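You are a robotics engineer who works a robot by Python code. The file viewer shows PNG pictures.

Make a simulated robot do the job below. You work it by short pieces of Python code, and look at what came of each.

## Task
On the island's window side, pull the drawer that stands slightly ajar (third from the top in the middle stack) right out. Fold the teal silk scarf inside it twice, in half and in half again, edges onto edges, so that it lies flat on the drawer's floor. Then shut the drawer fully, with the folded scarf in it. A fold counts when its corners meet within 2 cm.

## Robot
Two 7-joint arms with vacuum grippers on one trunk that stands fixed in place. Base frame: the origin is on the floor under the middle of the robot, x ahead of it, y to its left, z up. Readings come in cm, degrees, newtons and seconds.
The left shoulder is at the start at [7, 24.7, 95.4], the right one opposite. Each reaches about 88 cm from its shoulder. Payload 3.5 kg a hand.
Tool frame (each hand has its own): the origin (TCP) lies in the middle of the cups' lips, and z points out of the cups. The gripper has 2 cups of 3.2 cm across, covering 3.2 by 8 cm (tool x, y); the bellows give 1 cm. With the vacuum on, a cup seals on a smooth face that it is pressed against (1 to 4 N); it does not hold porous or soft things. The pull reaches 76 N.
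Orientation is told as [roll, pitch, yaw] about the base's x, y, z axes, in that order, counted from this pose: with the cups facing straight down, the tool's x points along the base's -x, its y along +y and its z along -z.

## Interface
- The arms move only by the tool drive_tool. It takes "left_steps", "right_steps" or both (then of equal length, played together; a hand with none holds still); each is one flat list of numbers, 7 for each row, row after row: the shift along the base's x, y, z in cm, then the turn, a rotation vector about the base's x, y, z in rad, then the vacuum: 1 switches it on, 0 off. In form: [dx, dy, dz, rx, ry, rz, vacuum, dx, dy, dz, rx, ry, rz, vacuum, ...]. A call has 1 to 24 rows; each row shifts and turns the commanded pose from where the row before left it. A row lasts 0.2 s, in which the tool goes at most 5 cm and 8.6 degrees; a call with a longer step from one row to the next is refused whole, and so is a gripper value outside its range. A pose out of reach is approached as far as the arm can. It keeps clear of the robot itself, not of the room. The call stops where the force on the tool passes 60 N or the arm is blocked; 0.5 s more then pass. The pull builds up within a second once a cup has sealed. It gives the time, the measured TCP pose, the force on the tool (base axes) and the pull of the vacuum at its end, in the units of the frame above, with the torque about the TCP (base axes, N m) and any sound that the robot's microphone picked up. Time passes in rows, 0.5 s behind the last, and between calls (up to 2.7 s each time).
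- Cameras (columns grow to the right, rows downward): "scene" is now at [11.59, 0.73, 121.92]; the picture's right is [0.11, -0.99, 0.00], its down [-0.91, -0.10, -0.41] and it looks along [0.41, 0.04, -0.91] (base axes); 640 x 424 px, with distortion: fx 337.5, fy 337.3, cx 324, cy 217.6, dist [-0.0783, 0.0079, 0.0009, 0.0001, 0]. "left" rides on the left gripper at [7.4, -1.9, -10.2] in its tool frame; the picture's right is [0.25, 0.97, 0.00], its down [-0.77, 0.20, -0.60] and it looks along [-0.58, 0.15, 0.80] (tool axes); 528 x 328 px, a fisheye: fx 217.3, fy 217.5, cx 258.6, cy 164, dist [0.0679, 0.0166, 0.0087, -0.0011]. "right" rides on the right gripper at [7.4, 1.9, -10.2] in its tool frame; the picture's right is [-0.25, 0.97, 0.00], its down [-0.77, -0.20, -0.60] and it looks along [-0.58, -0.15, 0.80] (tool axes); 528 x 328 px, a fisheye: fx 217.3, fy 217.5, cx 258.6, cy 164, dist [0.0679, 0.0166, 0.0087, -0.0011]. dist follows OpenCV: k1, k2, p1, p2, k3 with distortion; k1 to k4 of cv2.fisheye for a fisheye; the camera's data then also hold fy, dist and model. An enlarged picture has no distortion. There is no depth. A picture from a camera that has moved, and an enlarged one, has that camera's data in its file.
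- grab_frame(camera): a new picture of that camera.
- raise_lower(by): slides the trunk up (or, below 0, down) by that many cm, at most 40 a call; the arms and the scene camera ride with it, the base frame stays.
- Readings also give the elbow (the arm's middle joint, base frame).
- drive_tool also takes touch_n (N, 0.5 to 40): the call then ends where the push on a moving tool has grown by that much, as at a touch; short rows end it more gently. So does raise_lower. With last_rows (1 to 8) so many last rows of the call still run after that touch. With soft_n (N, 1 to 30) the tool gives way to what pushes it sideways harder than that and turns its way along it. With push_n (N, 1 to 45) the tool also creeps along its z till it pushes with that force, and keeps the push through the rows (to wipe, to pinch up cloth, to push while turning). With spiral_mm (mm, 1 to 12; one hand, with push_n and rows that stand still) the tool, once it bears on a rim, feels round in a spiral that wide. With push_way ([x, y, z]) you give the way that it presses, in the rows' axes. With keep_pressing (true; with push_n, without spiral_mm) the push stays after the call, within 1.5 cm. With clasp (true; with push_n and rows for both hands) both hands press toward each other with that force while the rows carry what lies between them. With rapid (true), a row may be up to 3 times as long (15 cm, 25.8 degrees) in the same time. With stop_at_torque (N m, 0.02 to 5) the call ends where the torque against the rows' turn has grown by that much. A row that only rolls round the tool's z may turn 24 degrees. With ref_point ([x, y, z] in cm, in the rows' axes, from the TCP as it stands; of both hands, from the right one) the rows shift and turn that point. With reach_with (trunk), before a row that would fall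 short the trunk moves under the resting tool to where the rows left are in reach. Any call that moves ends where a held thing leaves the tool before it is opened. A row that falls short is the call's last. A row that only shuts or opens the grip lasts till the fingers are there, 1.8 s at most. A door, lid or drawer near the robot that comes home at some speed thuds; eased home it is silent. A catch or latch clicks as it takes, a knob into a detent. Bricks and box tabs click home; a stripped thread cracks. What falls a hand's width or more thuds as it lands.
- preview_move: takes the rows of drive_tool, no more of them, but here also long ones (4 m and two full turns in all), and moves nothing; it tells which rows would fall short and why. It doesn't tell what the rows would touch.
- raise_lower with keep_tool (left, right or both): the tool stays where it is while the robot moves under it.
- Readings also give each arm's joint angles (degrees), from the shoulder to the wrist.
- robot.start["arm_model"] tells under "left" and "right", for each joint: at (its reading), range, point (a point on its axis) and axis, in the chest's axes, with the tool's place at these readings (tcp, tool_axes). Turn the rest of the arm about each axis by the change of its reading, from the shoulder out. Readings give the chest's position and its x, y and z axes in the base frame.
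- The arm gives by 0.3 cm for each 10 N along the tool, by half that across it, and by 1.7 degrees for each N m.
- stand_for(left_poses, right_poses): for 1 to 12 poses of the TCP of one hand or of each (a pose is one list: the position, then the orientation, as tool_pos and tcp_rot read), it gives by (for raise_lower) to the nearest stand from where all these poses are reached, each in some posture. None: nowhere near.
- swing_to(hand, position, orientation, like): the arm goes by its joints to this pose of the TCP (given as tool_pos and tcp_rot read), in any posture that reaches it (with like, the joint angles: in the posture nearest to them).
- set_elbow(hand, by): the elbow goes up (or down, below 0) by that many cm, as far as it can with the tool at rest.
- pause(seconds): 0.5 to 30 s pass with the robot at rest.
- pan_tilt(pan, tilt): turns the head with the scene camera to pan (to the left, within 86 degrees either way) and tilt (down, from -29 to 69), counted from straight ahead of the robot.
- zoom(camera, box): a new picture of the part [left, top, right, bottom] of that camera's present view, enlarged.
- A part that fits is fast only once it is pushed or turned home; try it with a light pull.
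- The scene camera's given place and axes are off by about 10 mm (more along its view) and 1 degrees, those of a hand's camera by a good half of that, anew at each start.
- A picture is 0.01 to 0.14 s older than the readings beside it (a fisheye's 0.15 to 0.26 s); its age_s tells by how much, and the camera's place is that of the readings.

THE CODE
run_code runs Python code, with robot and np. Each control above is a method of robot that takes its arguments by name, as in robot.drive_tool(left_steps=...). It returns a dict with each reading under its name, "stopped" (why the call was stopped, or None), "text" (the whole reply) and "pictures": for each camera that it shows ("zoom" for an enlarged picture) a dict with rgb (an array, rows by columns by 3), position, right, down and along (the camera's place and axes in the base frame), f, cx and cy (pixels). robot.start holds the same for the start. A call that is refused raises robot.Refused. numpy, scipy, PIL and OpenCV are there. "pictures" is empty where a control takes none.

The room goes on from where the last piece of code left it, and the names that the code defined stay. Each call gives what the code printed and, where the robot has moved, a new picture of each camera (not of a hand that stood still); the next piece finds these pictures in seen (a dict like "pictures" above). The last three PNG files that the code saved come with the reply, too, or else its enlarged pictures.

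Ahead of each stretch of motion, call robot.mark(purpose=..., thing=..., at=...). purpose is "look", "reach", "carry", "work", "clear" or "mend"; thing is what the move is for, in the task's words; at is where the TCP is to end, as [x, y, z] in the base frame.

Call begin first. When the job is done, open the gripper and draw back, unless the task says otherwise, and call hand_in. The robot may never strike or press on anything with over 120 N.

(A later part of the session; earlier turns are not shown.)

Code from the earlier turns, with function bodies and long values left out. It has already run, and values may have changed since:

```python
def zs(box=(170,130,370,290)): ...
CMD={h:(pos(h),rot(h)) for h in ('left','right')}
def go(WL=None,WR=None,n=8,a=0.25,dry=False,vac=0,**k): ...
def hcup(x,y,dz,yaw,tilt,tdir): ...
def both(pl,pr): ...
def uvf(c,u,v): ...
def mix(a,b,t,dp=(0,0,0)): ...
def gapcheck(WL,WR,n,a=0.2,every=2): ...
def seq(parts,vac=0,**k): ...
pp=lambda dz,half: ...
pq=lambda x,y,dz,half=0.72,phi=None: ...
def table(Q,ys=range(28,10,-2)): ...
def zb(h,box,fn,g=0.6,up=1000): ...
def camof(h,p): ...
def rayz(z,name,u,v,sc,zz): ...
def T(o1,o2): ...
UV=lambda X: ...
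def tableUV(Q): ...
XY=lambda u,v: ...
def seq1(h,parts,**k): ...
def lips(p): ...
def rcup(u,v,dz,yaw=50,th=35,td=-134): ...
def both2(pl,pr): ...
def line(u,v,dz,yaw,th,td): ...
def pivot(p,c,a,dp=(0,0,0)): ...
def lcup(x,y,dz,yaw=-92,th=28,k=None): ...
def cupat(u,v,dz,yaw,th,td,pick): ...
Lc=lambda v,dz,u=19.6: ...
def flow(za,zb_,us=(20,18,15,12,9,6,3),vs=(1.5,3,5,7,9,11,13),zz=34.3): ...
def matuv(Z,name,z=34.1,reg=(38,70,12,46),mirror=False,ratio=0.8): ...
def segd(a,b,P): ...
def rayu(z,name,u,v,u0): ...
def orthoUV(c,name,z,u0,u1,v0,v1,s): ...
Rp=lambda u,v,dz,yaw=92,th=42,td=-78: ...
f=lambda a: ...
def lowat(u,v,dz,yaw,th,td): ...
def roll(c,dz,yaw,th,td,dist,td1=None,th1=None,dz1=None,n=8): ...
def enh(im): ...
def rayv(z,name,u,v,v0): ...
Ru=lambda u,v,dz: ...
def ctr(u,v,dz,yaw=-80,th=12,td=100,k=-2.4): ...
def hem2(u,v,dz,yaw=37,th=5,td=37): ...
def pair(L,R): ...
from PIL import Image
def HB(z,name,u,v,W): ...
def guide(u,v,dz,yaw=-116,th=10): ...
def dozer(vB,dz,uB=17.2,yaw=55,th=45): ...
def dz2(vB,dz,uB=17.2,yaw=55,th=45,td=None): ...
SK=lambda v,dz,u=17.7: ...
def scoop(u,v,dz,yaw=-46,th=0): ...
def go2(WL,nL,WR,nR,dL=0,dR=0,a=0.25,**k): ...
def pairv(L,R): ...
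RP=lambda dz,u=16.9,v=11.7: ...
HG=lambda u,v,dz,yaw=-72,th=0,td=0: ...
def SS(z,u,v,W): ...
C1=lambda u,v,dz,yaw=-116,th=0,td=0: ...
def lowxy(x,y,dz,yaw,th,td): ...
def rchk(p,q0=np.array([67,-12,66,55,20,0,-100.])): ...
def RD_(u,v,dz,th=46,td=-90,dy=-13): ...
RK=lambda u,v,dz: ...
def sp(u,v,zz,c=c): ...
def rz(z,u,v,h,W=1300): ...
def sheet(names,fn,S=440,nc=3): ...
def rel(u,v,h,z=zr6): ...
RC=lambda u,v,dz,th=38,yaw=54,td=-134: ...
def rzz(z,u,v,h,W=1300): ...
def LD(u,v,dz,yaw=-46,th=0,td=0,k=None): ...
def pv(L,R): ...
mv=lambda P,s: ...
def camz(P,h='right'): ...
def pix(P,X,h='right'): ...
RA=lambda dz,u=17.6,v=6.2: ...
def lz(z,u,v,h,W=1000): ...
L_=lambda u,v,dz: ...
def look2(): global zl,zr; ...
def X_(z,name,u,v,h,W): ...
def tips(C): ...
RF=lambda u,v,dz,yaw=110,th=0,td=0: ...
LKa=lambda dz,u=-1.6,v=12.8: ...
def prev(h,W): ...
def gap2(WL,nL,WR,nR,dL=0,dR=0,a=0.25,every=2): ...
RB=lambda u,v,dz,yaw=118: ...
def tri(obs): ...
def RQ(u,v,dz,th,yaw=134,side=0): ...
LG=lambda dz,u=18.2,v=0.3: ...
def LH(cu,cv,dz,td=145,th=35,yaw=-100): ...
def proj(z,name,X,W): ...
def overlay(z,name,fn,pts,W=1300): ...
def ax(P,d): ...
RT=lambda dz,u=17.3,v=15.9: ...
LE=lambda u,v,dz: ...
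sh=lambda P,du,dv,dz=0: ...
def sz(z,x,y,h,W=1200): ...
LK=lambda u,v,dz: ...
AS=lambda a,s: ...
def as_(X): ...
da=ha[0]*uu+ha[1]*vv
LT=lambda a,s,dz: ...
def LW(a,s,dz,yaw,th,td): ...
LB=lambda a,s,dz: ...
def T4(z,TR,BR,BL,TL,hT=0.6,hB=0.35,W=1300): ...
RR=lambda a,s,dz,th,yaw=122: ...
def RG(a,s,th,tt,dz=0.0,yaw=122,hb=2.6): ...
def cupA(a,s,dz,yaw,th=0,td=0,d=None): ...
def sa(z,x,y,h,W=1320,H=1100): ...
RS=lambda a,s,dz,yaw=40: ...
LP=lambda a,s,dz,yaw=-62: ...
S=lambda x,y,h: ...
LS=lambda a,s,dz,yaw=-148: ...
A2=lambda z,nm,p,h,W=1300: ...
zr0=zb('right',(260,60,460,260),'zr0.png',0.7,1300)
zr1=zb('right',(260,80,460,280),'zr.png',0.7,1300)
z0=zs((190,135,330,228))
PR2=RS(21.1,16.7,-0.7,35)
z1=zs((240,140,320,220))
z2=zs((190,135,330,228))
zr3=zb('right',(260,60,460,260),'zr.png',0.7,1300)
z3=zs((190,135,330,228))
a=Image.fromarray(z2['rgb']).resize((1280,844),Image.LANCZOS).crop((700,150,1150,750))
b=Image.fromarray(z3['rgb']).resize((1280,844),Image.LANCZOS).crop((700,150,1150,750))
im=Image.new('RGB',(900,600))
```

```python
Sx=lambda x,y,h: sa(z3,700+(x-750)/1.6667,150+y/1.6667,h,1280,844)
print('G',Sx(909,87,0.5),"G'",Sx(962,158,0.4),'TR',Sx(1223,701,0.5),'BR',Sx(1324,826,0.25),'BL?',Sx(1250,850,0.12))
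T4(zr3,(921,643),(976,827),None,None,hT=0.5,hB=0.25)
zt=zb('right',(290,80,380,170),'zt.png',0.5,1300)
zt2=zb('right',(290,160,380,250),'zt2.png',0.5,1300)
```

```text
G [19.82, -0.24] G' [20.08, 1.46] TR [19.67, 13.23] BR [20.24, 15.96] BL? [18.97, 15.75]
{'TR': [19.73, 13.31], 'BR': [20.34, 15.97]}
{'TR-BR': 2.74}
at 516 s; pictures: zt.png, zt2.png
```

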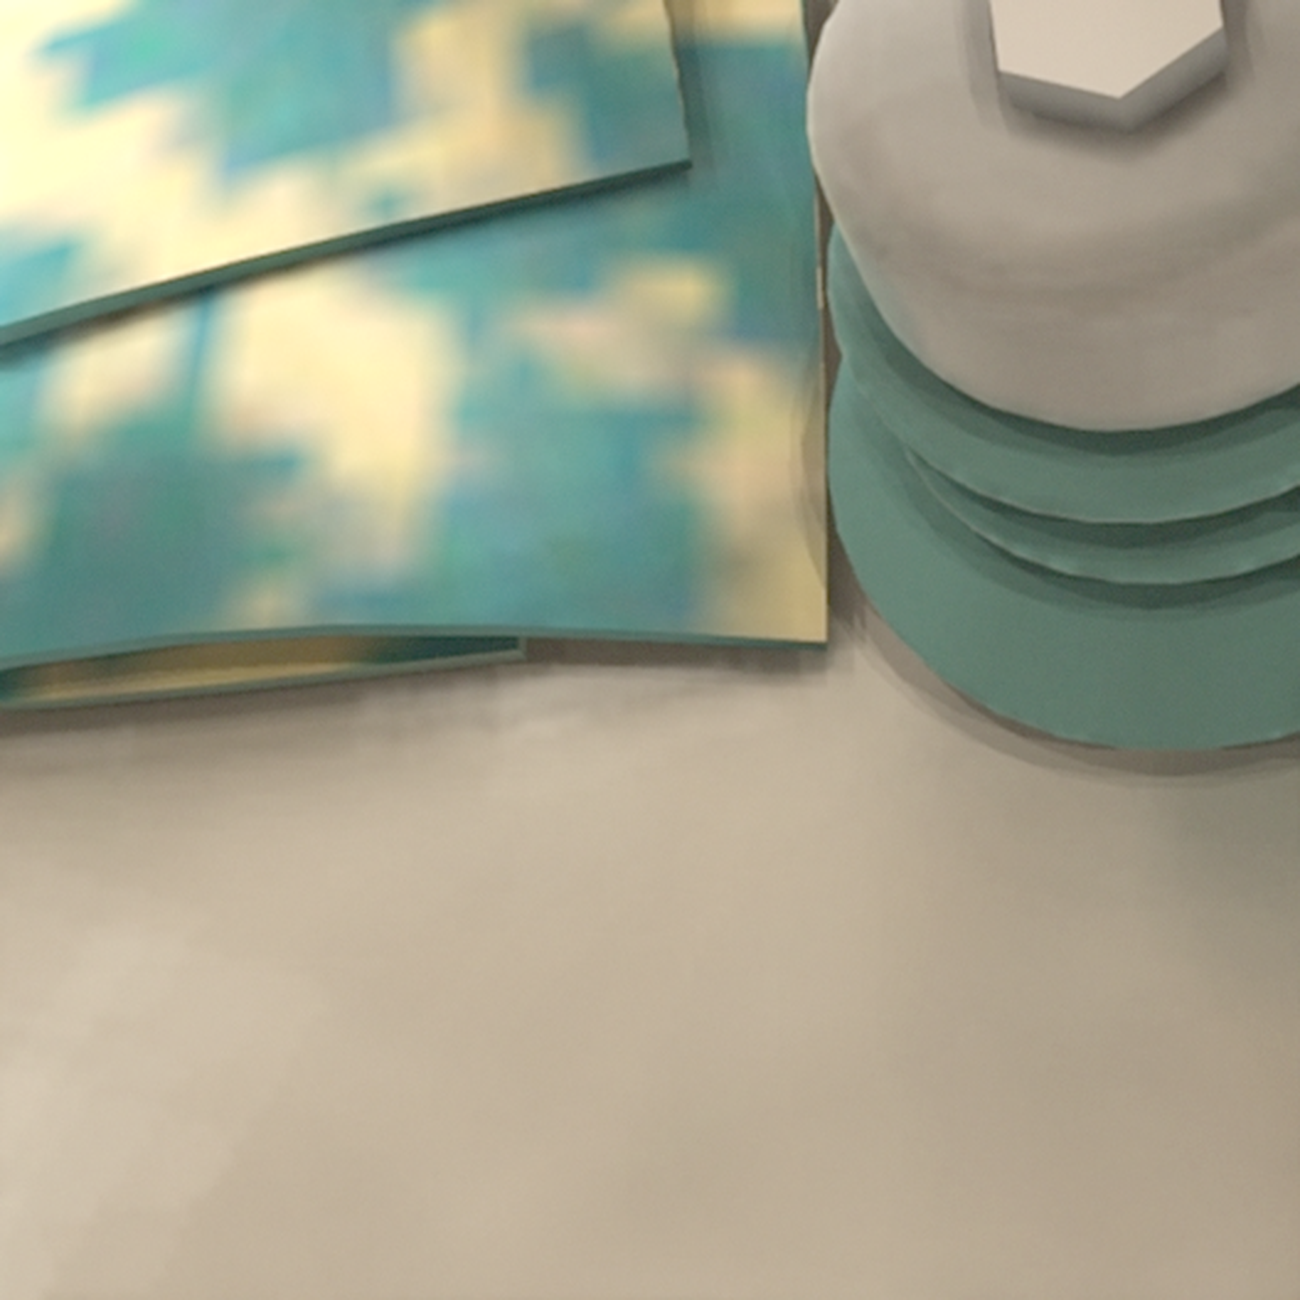

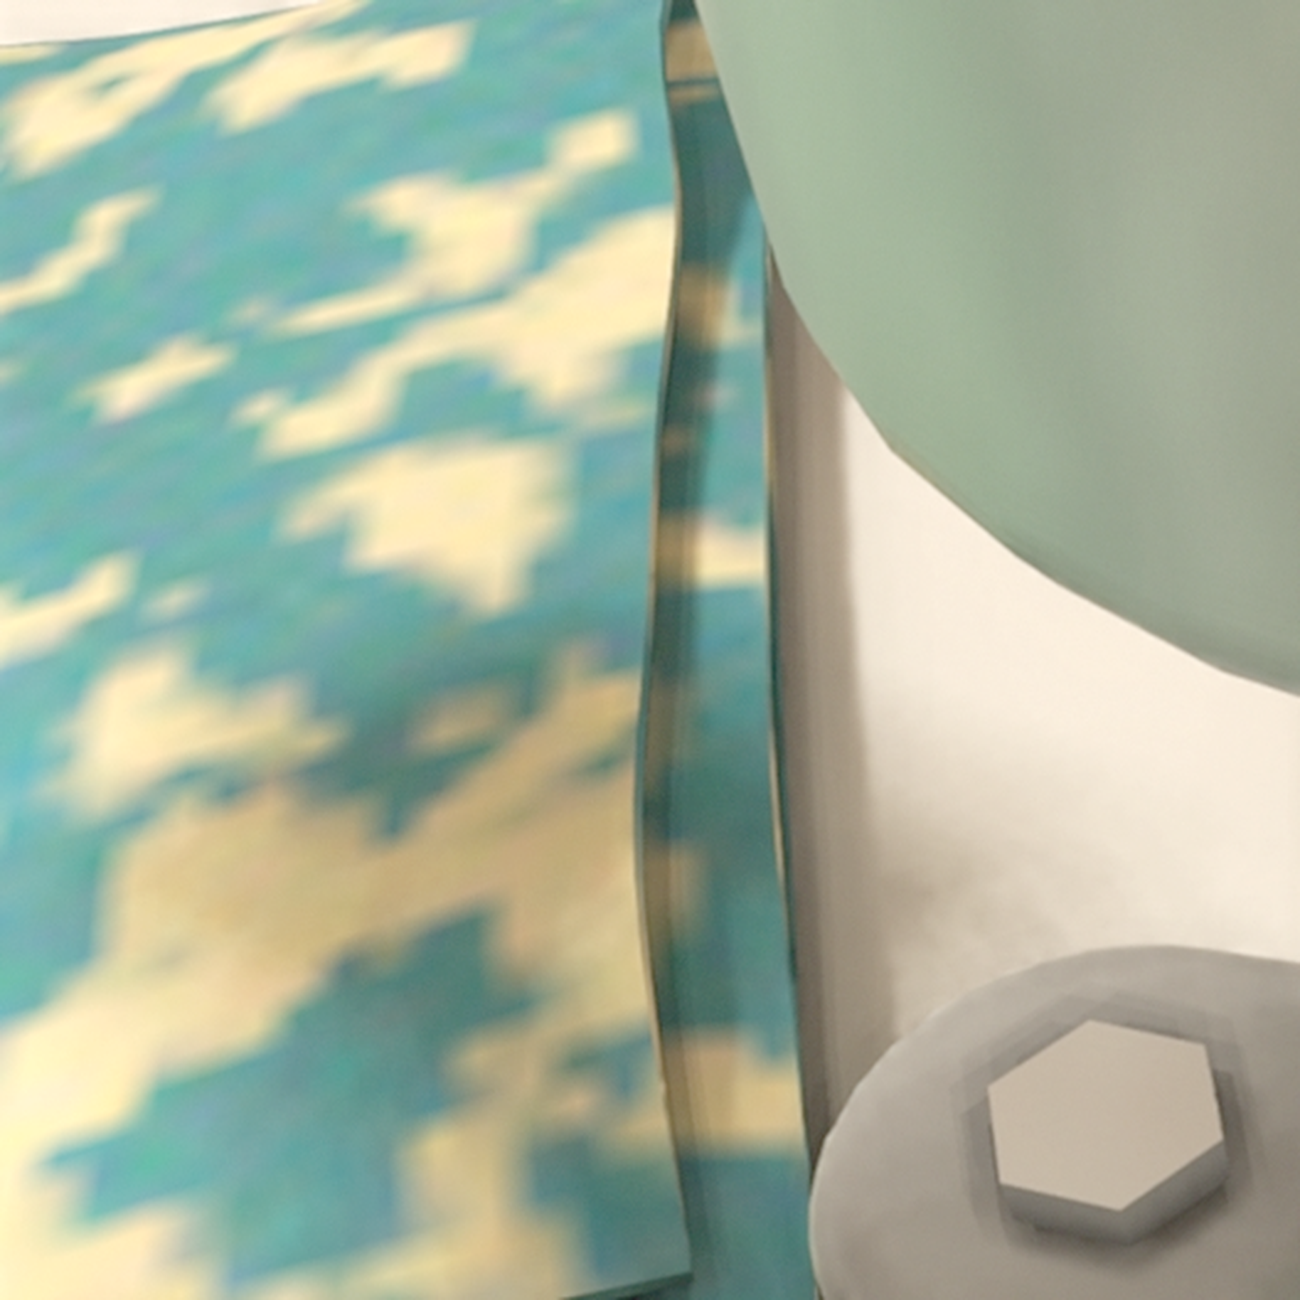

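```python
print('TL end?',A2(zt,'right',(822,305),0.06),'BL',A2(zt,'right',(524,655),0.12),'BR',A2(zt,'right',(826,643),0.25),'TR',A2(zt,'right',(691,164),0.5))
print('TRside',[A2(zt2,'right',p,0.6) for p in [(688,1270),(660,1050),(638,800),(655,520),(678,220)]])
LC=lambda a,s,dz,yaw=-140,th=5,td=150: cupA(a,s,dz,yaw,th,td,d=da)
for th in (0,5,8):
    g=pv(LC(18.8,1.0,-0.4,-140,th),RS(20.8,13.3,-0.6,35)); print(th,'gap %.1f'%g[0],g[2],g[3],'err %.1f %.1f'%(g[4],g[5]),np.round(g[6]))
WL=[LS(8.5,16.35,0.2,-151.5),LS(8.5,16.6,1.5,-151.5),cupA(10.0,9.0,3.0,-146),LC(18.8,1.0,1.8)]
WR=[RS(20.8,13.3,1.3,35)]
gap2(WL,16,WR,5,0,10,2)
```

```text
TL end? [20.27, 13.97] BL [18.94, 15.66] BR [20.32, 15.96] TR [19.75, 13.3]
TRside [[19.76, 13.33], [19.58, 11.81], [19.4, 9.83], [19.42, 7.24], [19.48, 3.81]]
0 gap 3.3 (2.2, 'h2', 13) (7.0, 'front', 9) err 0.0 0.0 [  87.   15.   47.   71.   47.  -10. -170.]
5 gap 3.6 (3.5, 'h2', 13) (7.0, 'front', 9) err 0.0 0.0 [  87.   19.   48.   76.   43.   -4. -169.]
8 gap 3.8 (4.3, 'h2', 13) (7.0, 'front', 9) err 0.0 0.0 [  87.   21.   49.   79.   41.   -1. -169.]
2 [41.9 16.  33.3] [50.1  4.9 34.6] gap 4.5 (2.1, 'front', 11) (5.9, 'front', 9) lip 0.0 1.3 err 0.0 0.0
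4 [41.6 15.9 35. ] [50.1  4.9 34.6] gap 4.6 (1.9, 'front', 11) (5.9, 'front', 9) lip 1.7 1.3 err 0.0 0.0
6 [43.4 16.7 35.8] [50.1  4.9 34.6] gap 4.7 (3.7, 'front', 11) (5.9, 'front', 9) lip 2.5 1.3 err 0.0 0.0
8 [48.2 18.6 36.4] [50.1  4.9 34.6] gap 4.9 (8.6, 'front', 11) (5.9, 'front', 9) lip 3.1 1.3 err 0.0 0.0
10 [52.2 19.2 36.3] [50.1  4.9 34.6] gap 5.6 (6.9, 'h2', 15) (5.9, 'front', 9) lip 2.9 1.3 err 0.0 0.0
12 [55.2 19.4 36. ] [50.4  5.7 34.6] gap 5.4 (4.8, 'h2', 15) (6.2, 'front', 9) lip 2.5 1.3 err 0.0 0.0
14 [57.  19.5 35.7] [51.1  7.2 34.7] gap 3.9 (3.6, 'h2', 15) (6.9, 'front', 9) lip 2.1 1.4 err 0.0 0.0
16 [57.6 19.5 35.5] [51.2  7.4 34.7] gap 3.7 (3.2, 'h2', 15) (7.0, 'front', 9) lip 1.9 1.4 err 0.0 0.0
every row is in reach
at 516 s; pictures: scene
```

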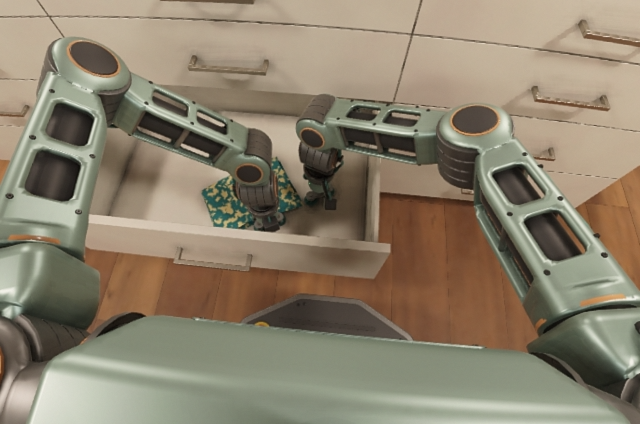

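```python
LC=lambda a,s,dz,yaw=-133,th=4,td=150: cupA(a,s,dz,yaw,th,td,d=da)
WL=[LS(8.5,16.35,0.2,-151.5),LS(8.5,16.6,1.5,-151.5),cupA(10.0,9.0,3.0,-143),LC(18.8,1.2,1.8)]
robot.mark(purpose='reach',thing='teal silk scarf',at=list(np.round(WL[-1][0],1)))
r=go(WL=WL,n=16)
zr=zb('right',(260,60,460,260),'zr.png',0.7,1300)
zt=zb('right',(290,80,380,170),'zt.png',0.5,1300)
zl=zb('left',(200,80,380,260),'zl.png',0.7,1300)
```

```text
t 519.6 stopped None chest [-0.01, 0.03, 80.69] []
  left [57.1, 19.1, 35.3] [3.6, 0.8, -132.9] F [1.3, -0.2, 0.2] T [-0.04, 0.01, 0.0] pull 0.1 q [92.6, 16.7, 40.9, 79.9, 39.3, -7.8, -156.0] el [41.9, 33.05, 79.82]
at 520 s; pictures: scene, left, zr.png, zt.png, zl.png
```

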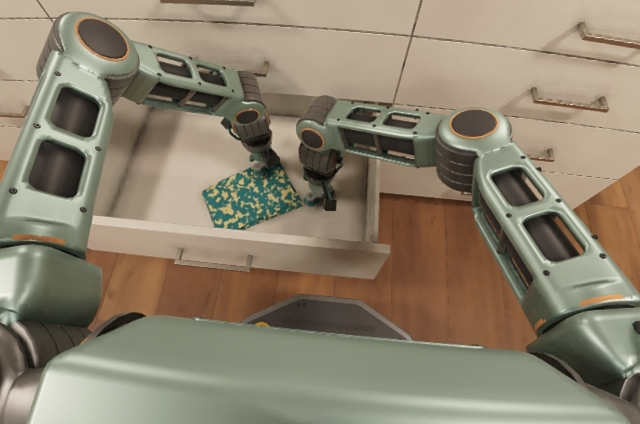

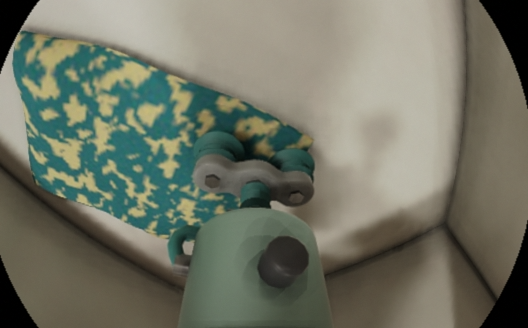

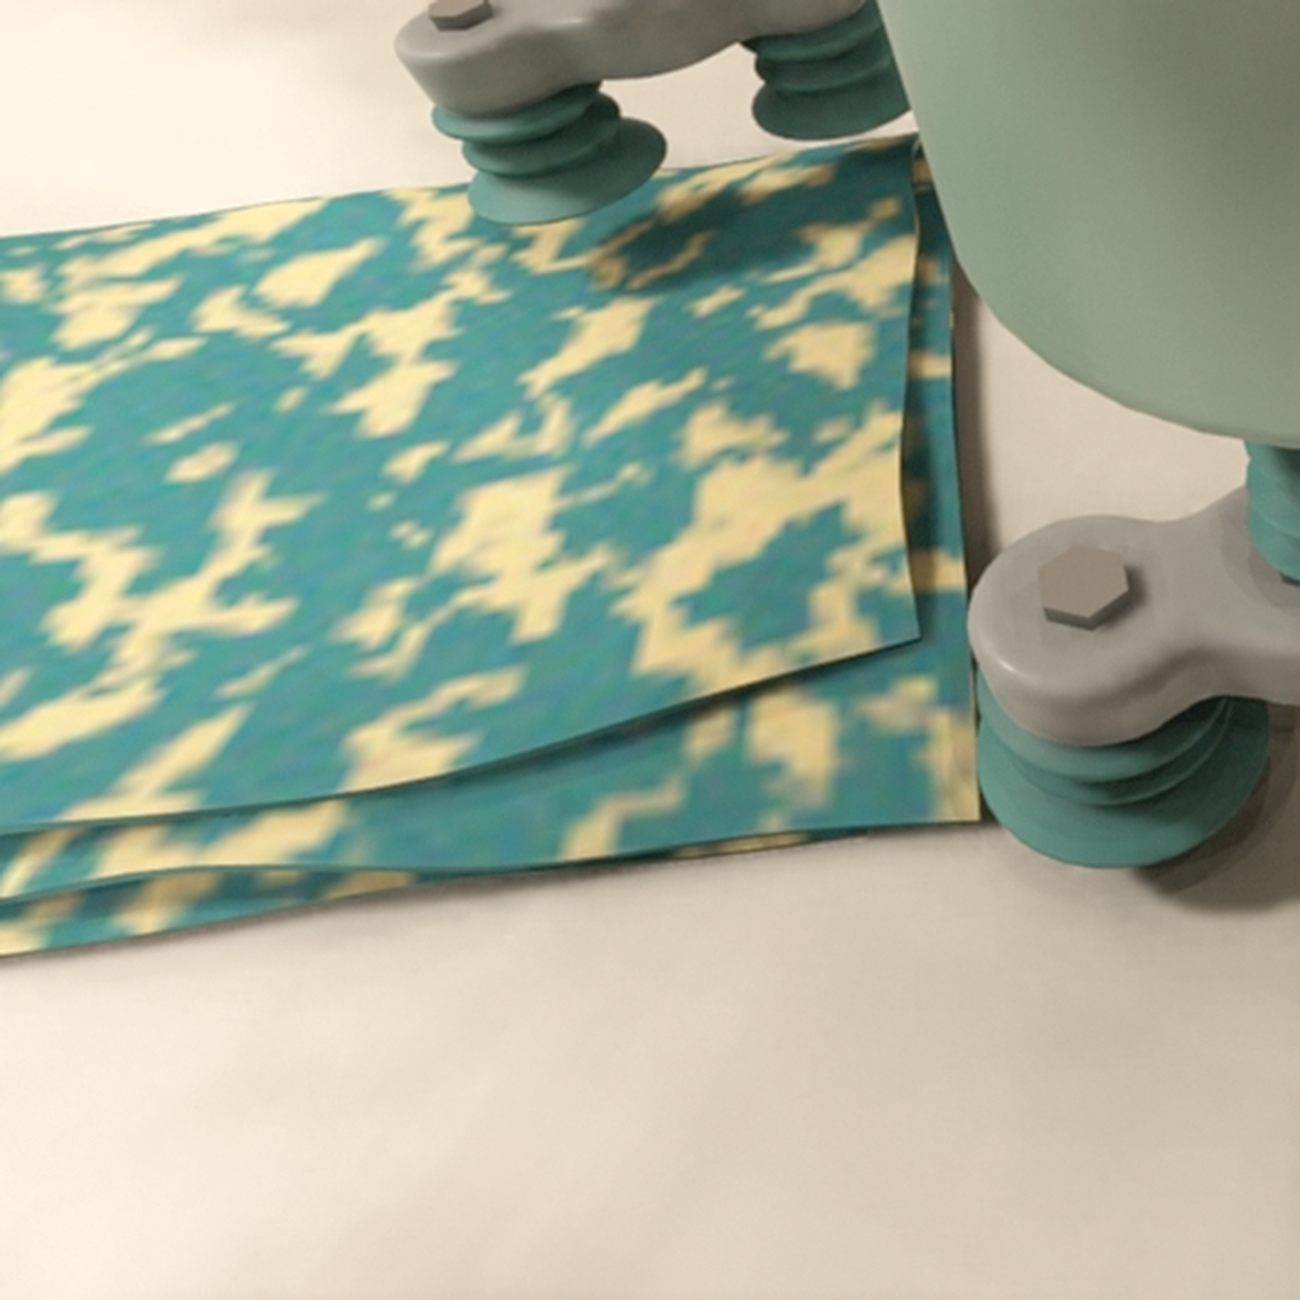

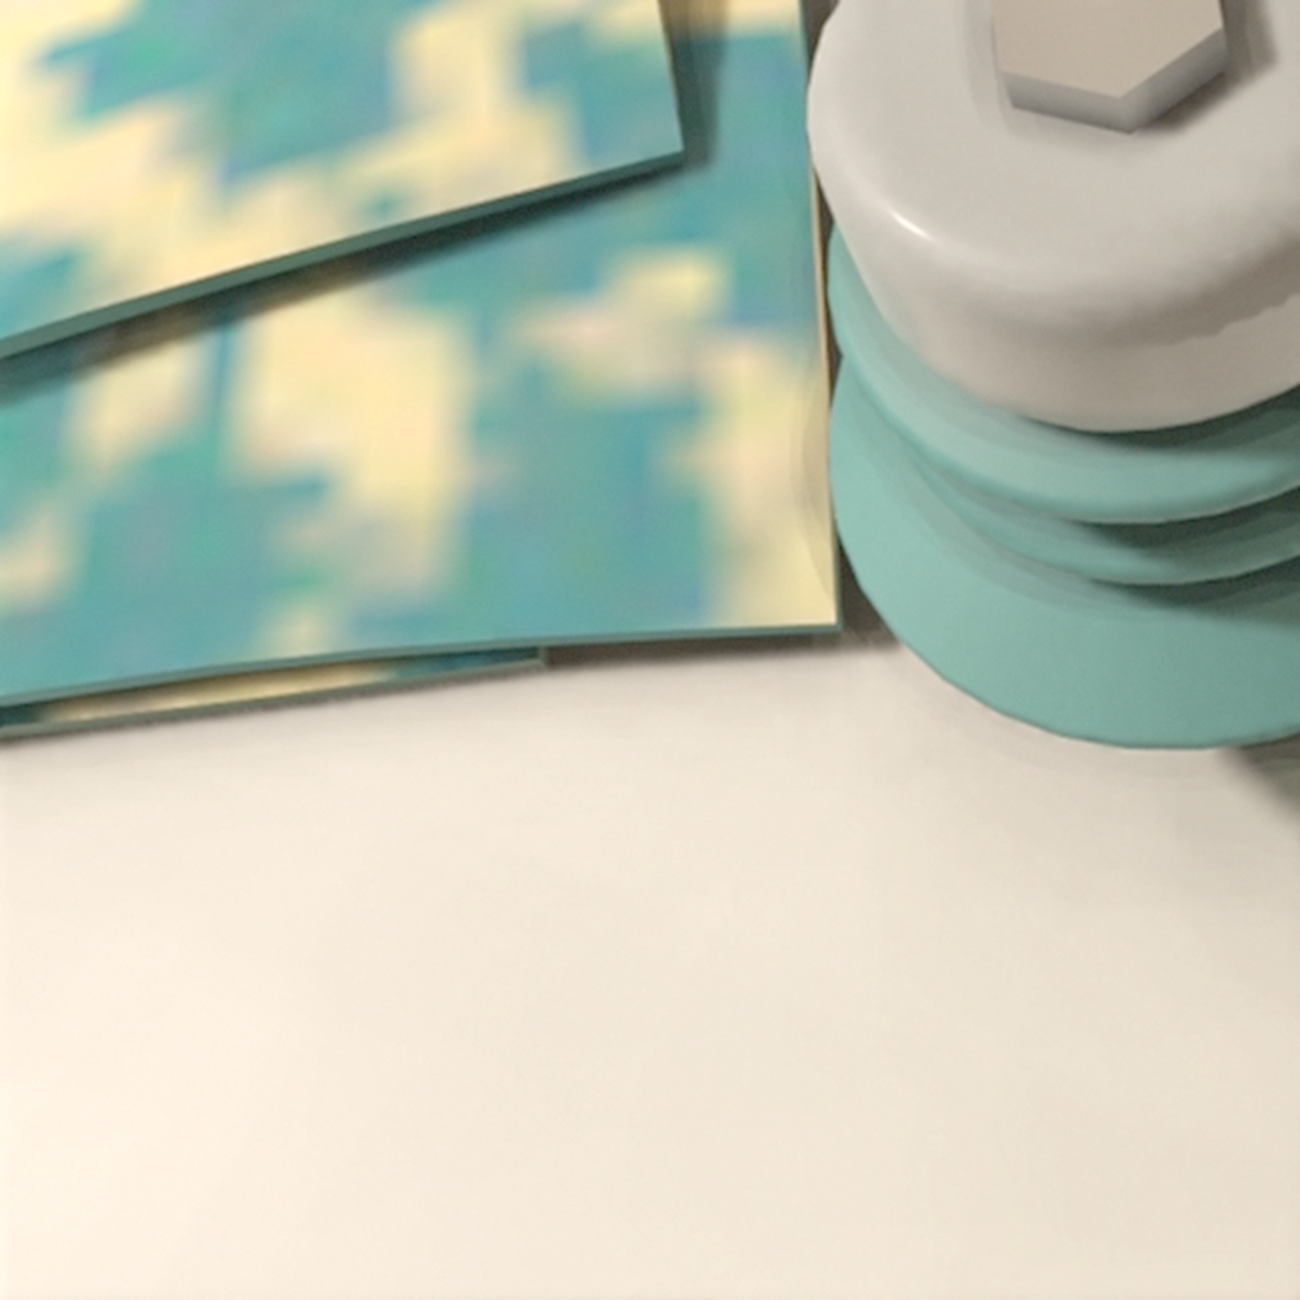

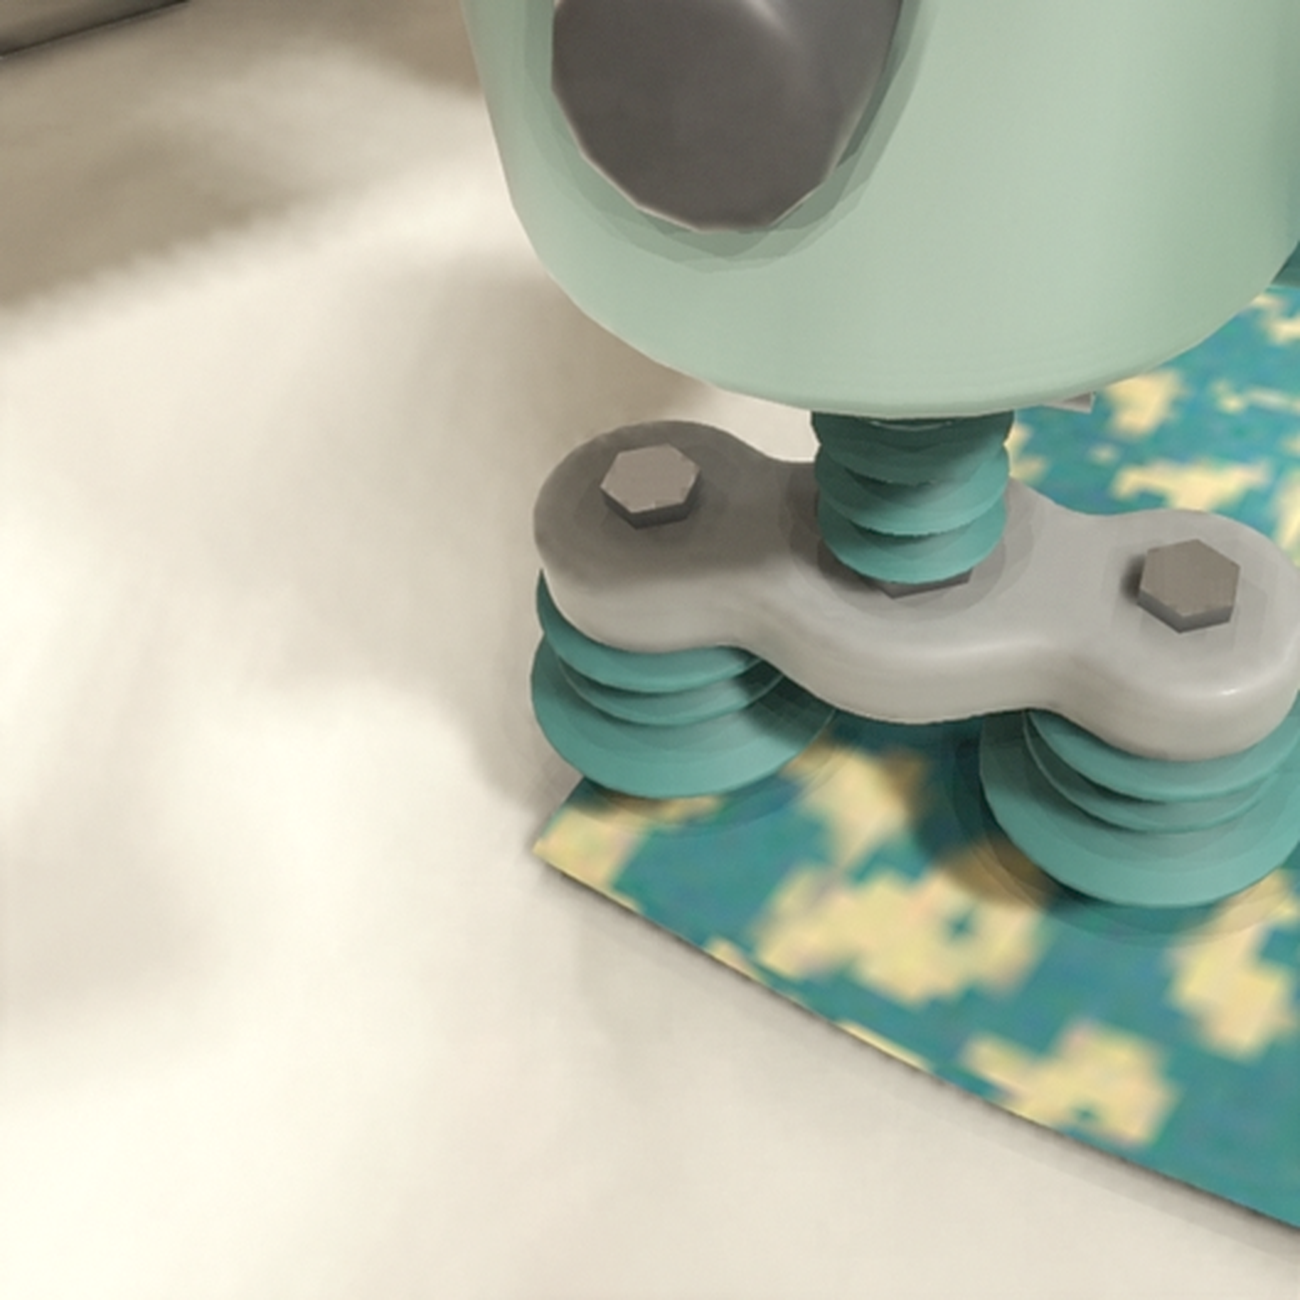

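```python
print('G',A2(zl,'left',(533,852),0.5))
PL=LC(18.8,1.0,-0.45); PR=RS(20.8,13.25,-0.5,35)
gap2([PL],5,[RS(21.0,13.6,1.2,35),RS(20.8,13.25,0.8,35),PR],8,0,0,2)
robot.mark(purpose='work',thing='teal silk scarf',at=list(np.round(PR[0],1)))
r=go2([PL],6,[RS(21.0,13.6,1.2,35),RS(20.8,13.25,0.8,35),PR],9)
zr0=zb('right',(260,60,460,260),'zr0.png',0.7,1300)
z4=zs((190,135,330,228))
PR1=RS(20.75,14.55,-0.5,35)
r=go(WR=PR1,n=6)
zr1=zb('right',(260,60,460,260),'zr.png',0.7,1300)
z5=zs((190,135,330,228))
def cmp2(za,zb_,box=(650,130,1100,730)):
    a=Image.fromarray(za['rgb']).resize((1280,844),Image.LANCZOS).crop(box); b=Image.fromarray(zb_['rgb']).resize((1280,844),Image.LANCZOS).crop(box)
    im=Image.new('RGB',(900,600)); im.paste(a,(0,0)); im.paste(b,(450,0)); im.resize((1500,1000),Image.LANCZOS).save('cmp.png')
cmp2(z4,z5)
```

```text
G [19.95, -0.4]
2 [57.3 19.2 34.8] [50.3  5.5 34.6] gap 5.0 (3.5, 'h2', 15) (6.1, 'front', 9) lip 1.2 1.3 err 0.0 0.0
4 [57.4 19.2 33.4] [51.   6.9 34.6] gap 3.7 (3.7, 'h2', 14) (6.8, 'front', 9) lip -0.2 1.3 err 0.0 0.0
6 [57.4 19.3 33.2] [51.3  7.4 33.5] gap 3.0 (3.7, 'h2', 14) (7.0, 'front', 9) lip -0.4 0.2 err 0.0 0.0
8 [57.4 19.3 33.2] [51.3  7.4 32.9] gap 3.0 (3.7, 'h2', 14) (7.0, 'front', 9) lip -0.4 -0.4 err 0.0 0.0
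every row is in reach
t 521.7 stopped None chest [0.01, -0.05, 80.39] []
  left [57.12, 19.23, 33.22] [3.8, 0.7, -132.9] F [0.9, 0.6, 4.3] T [-0.01, 0.02, 0.01] pull 0.1 q [91.0, 15.0, 38.2, 77.3, 36.1, -8.6, -155.4] el [42.28, 32.01, 78.67]
  right [51.25, 7.38, 32.99] [0.0, -0.5, 34.9] F [-0.4, -0.3, 3.1] T [0.0, 0.03, -0.03] pull 0.1 q [73.5, -13.9, 69.2, 49.7, 66.7, 2.0, -58.7] el [39.53, -13.65, 69.68]
t 523.1 stopped None chest [0.01, -0.06, 80.39] []
  right [50.16, 6.75, 32.86] [0.0, -0.5, 34.9] F [1.5, 1.2, 3.0] T [-0.02, 0.04, -0.03] pull 0.1 q [73.6, -11.5, 69.8, 55.3, 66.9, 4.2, -56.2] el [39.61, -14.79, 69.68]
at 523 s; pictures: scene, right, left, zr0.png, zr.png, cmp.png
```

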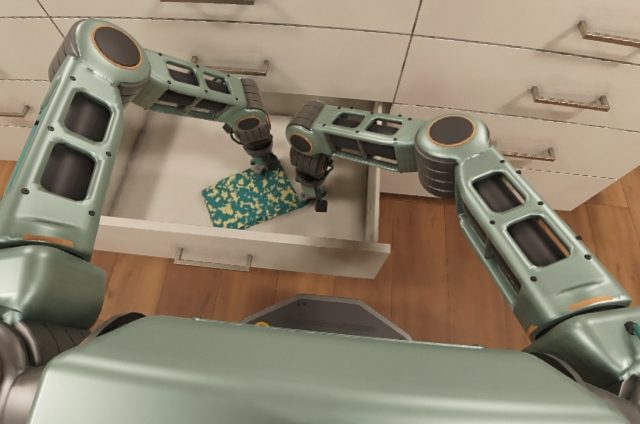

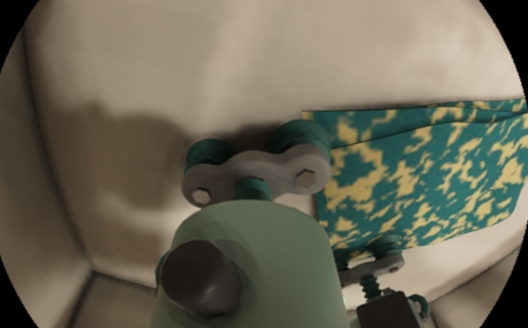

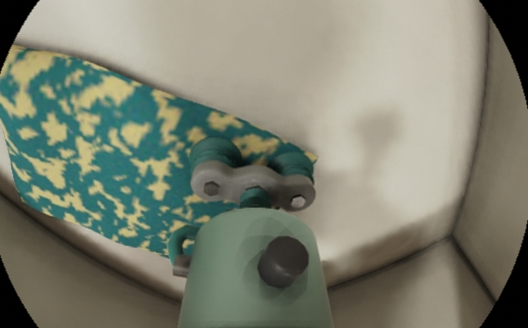

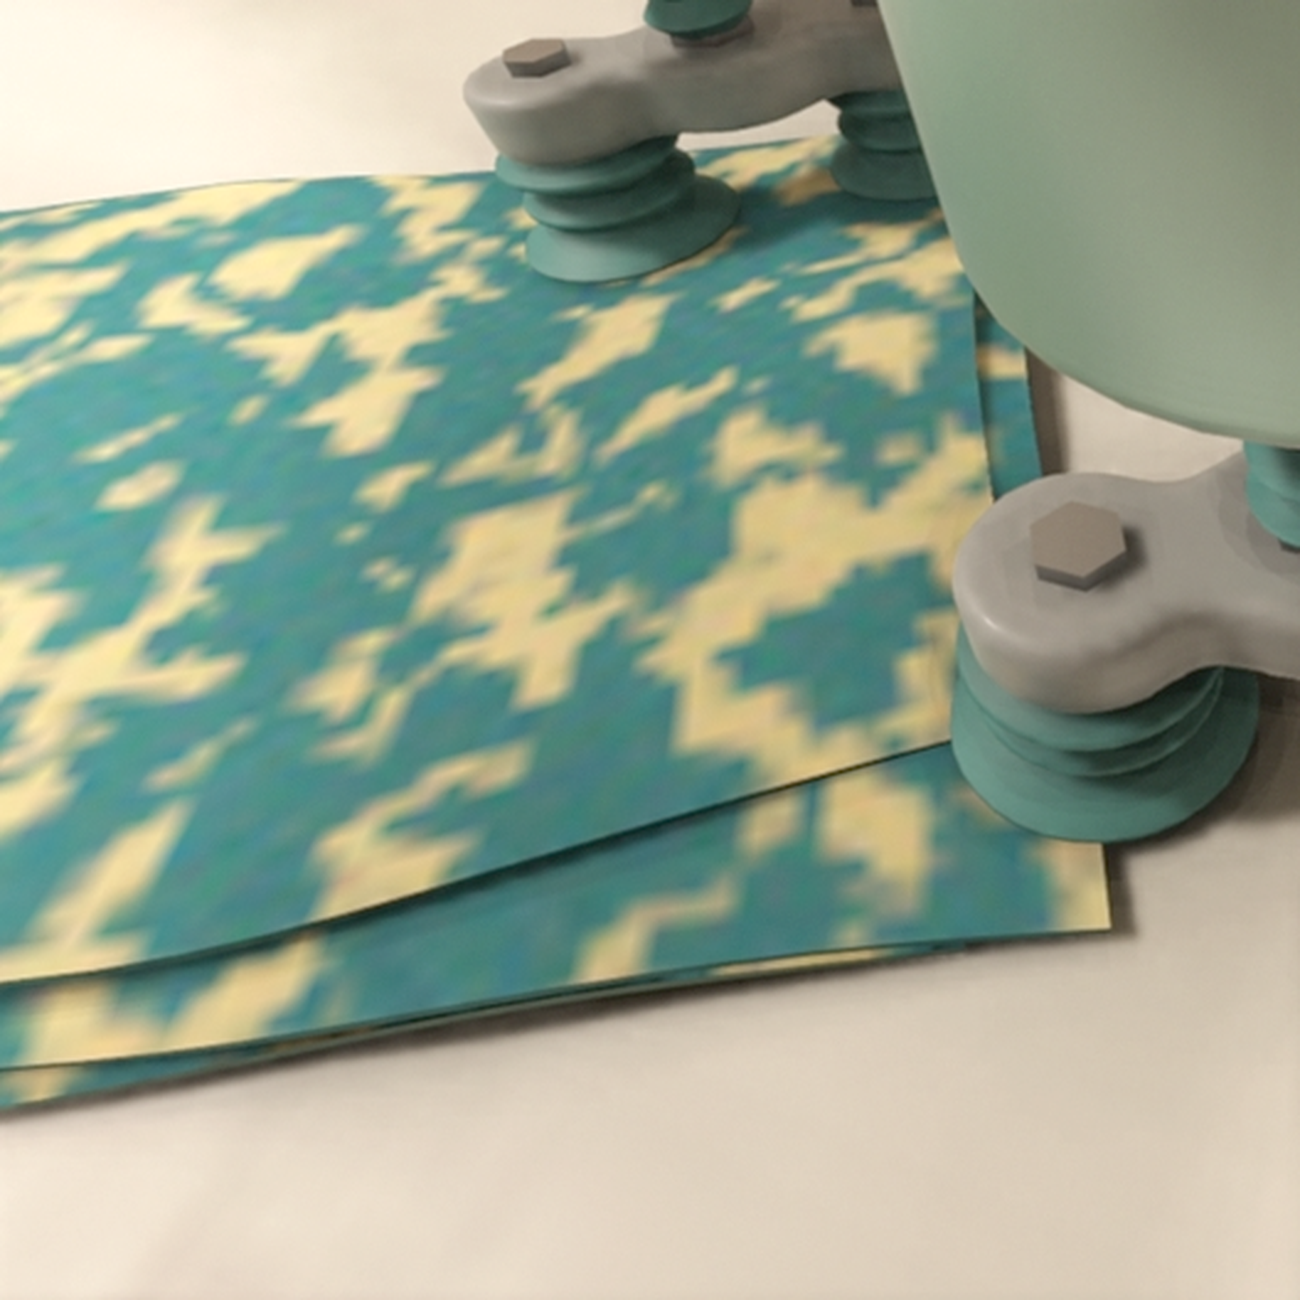

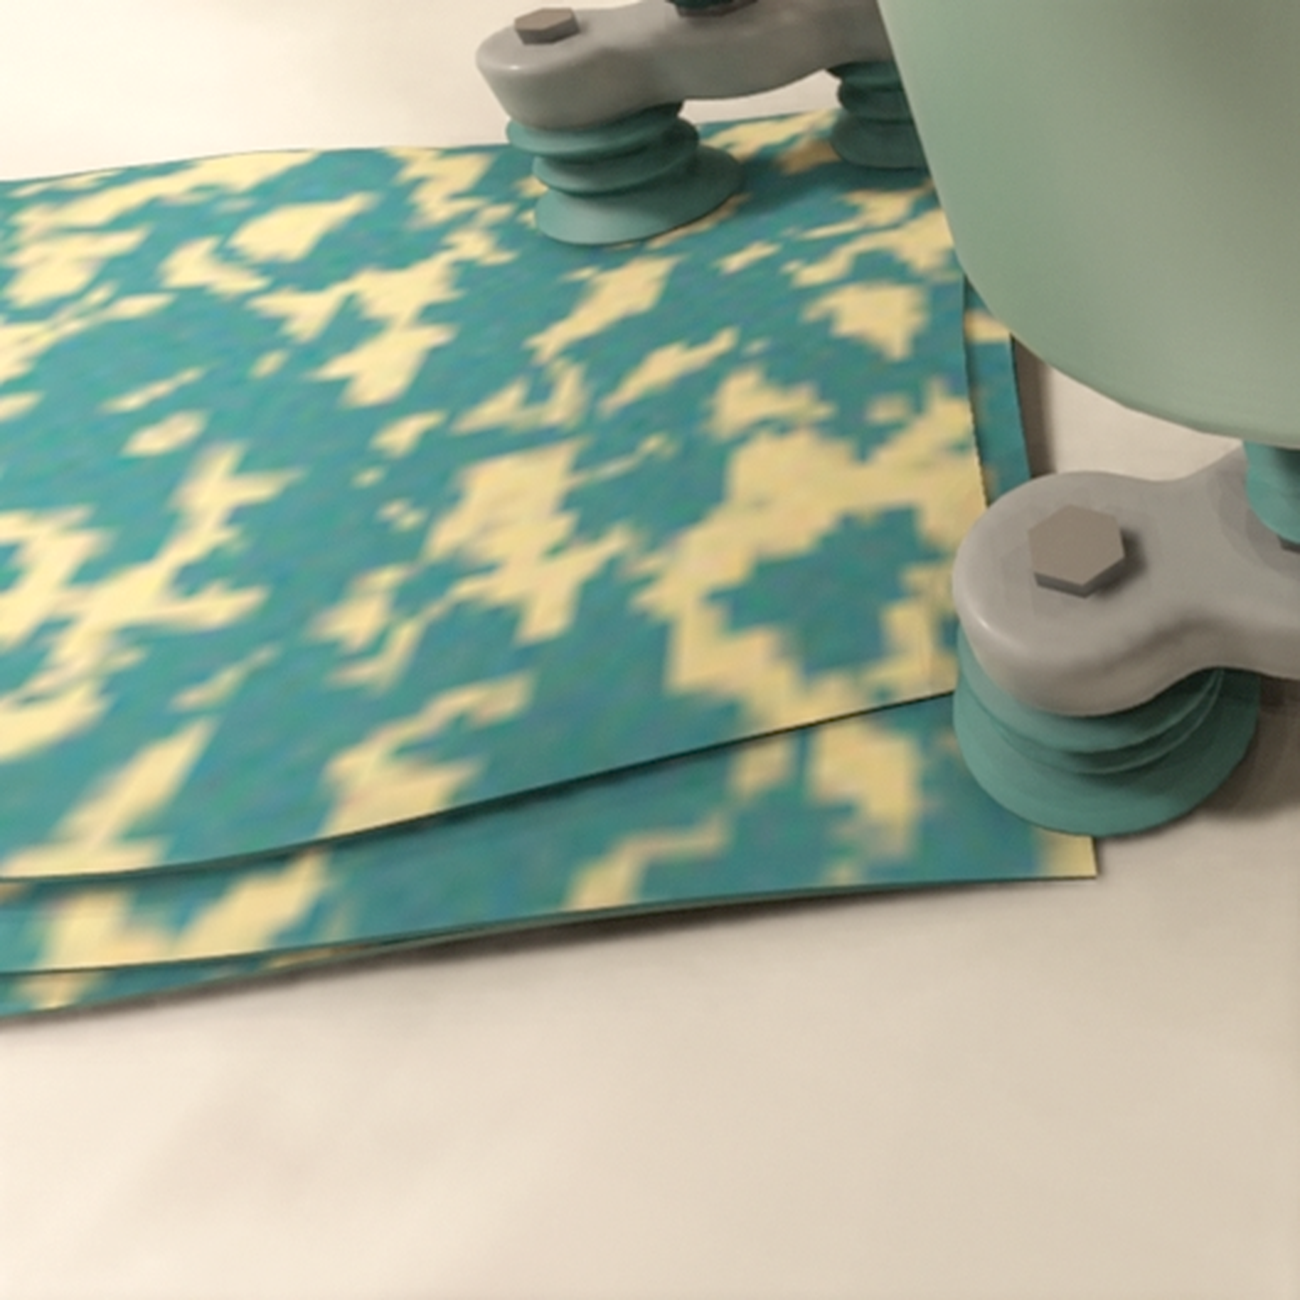

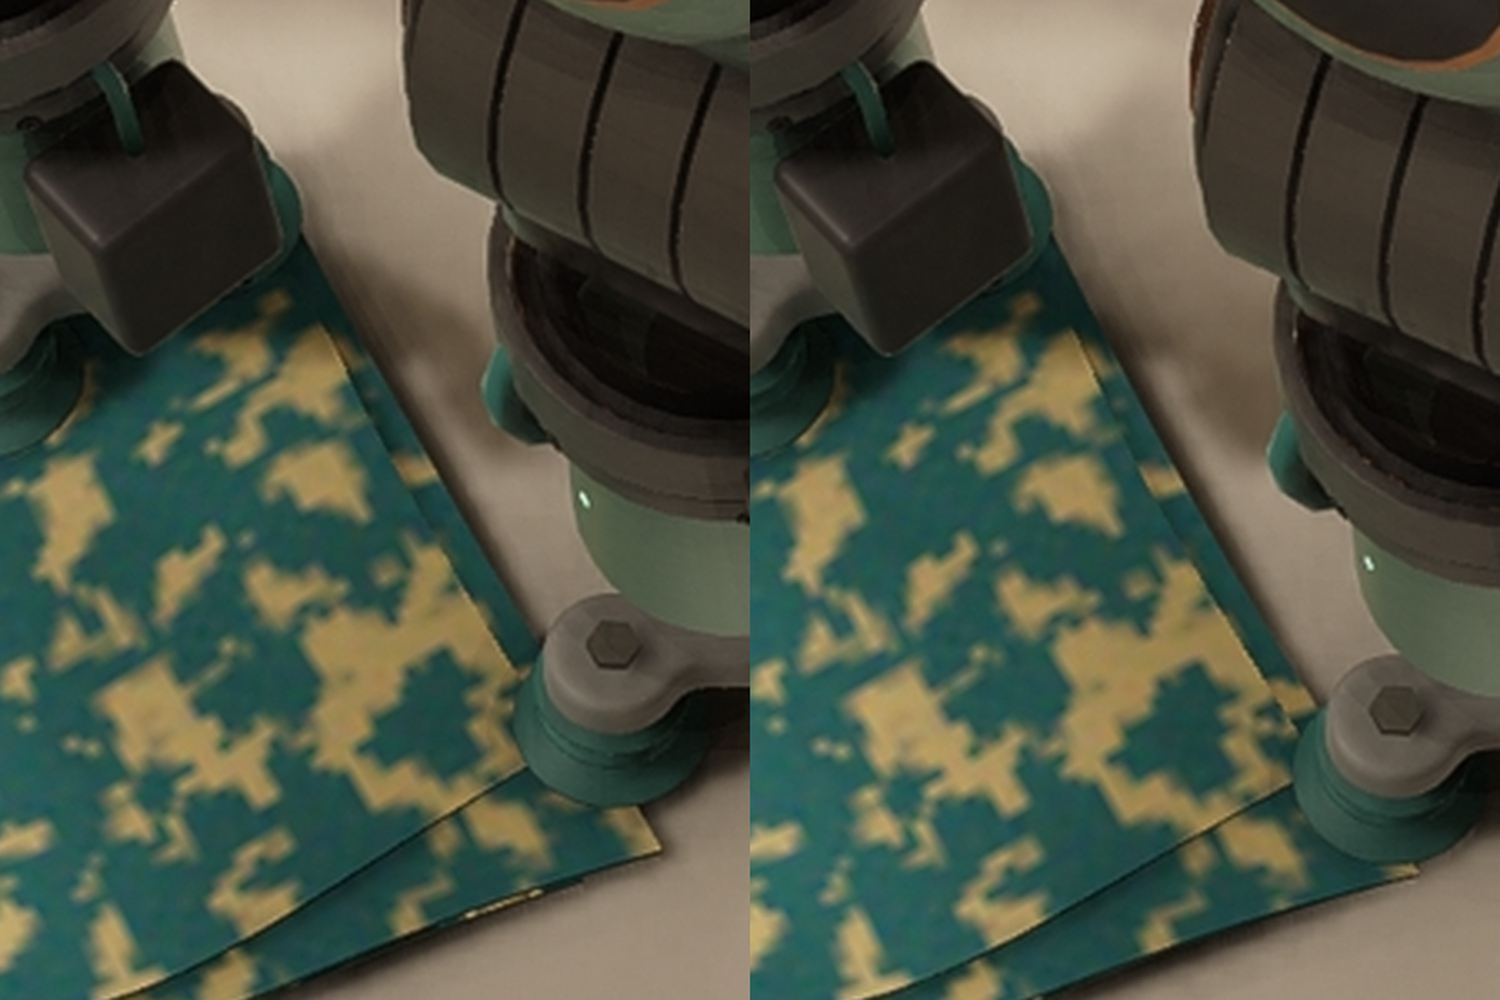

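```python
print('TRhem',A2(zr0,'right',(900,753),0.45),A2(zr1,'right',(900,704),0.45),'BR',A2(zr0,'right',(1110,930),0.2),A2(zr1,'right',(1096,877),0.2))
robot.mark(purpose='work',thing='teal silk scarf',at=list(np.round(RS(20.75,11.6,1.0,35)[0],1)))
r=go(WR=[RS(20.75,14.55,0.6,35),RS(20.75,14.0,1.2,35),RS(20.75,11.6,1.2,35)],n=7)
zr2=zb('right',(260,50,400,190),'zr.png',0.7,1300)
z6=zs((190,135,330,228)); cmp2(z5,z6)
```

```text
TRhem [18.69, 13.47] [18.67, 14.29] BR [20.61, 15.68] [20.5, 16.52]
t 524.9 stopped None chest [0.03, -0.05, 80.39] []
  right [52.51, 8.37, 34.57] [0.1, -0.3, 34.9] F [0.1, 0.1, -0.1] T [-0.02, 0.02, -0.04] pull 0.0 q [75.3, -16.6, 68.3, 45.1, 67.6, -1.7, -60.1] el [38.73, -11.67, 70.74]
at 525 s; pictures: scene, right, zr.png, cmp.png
```

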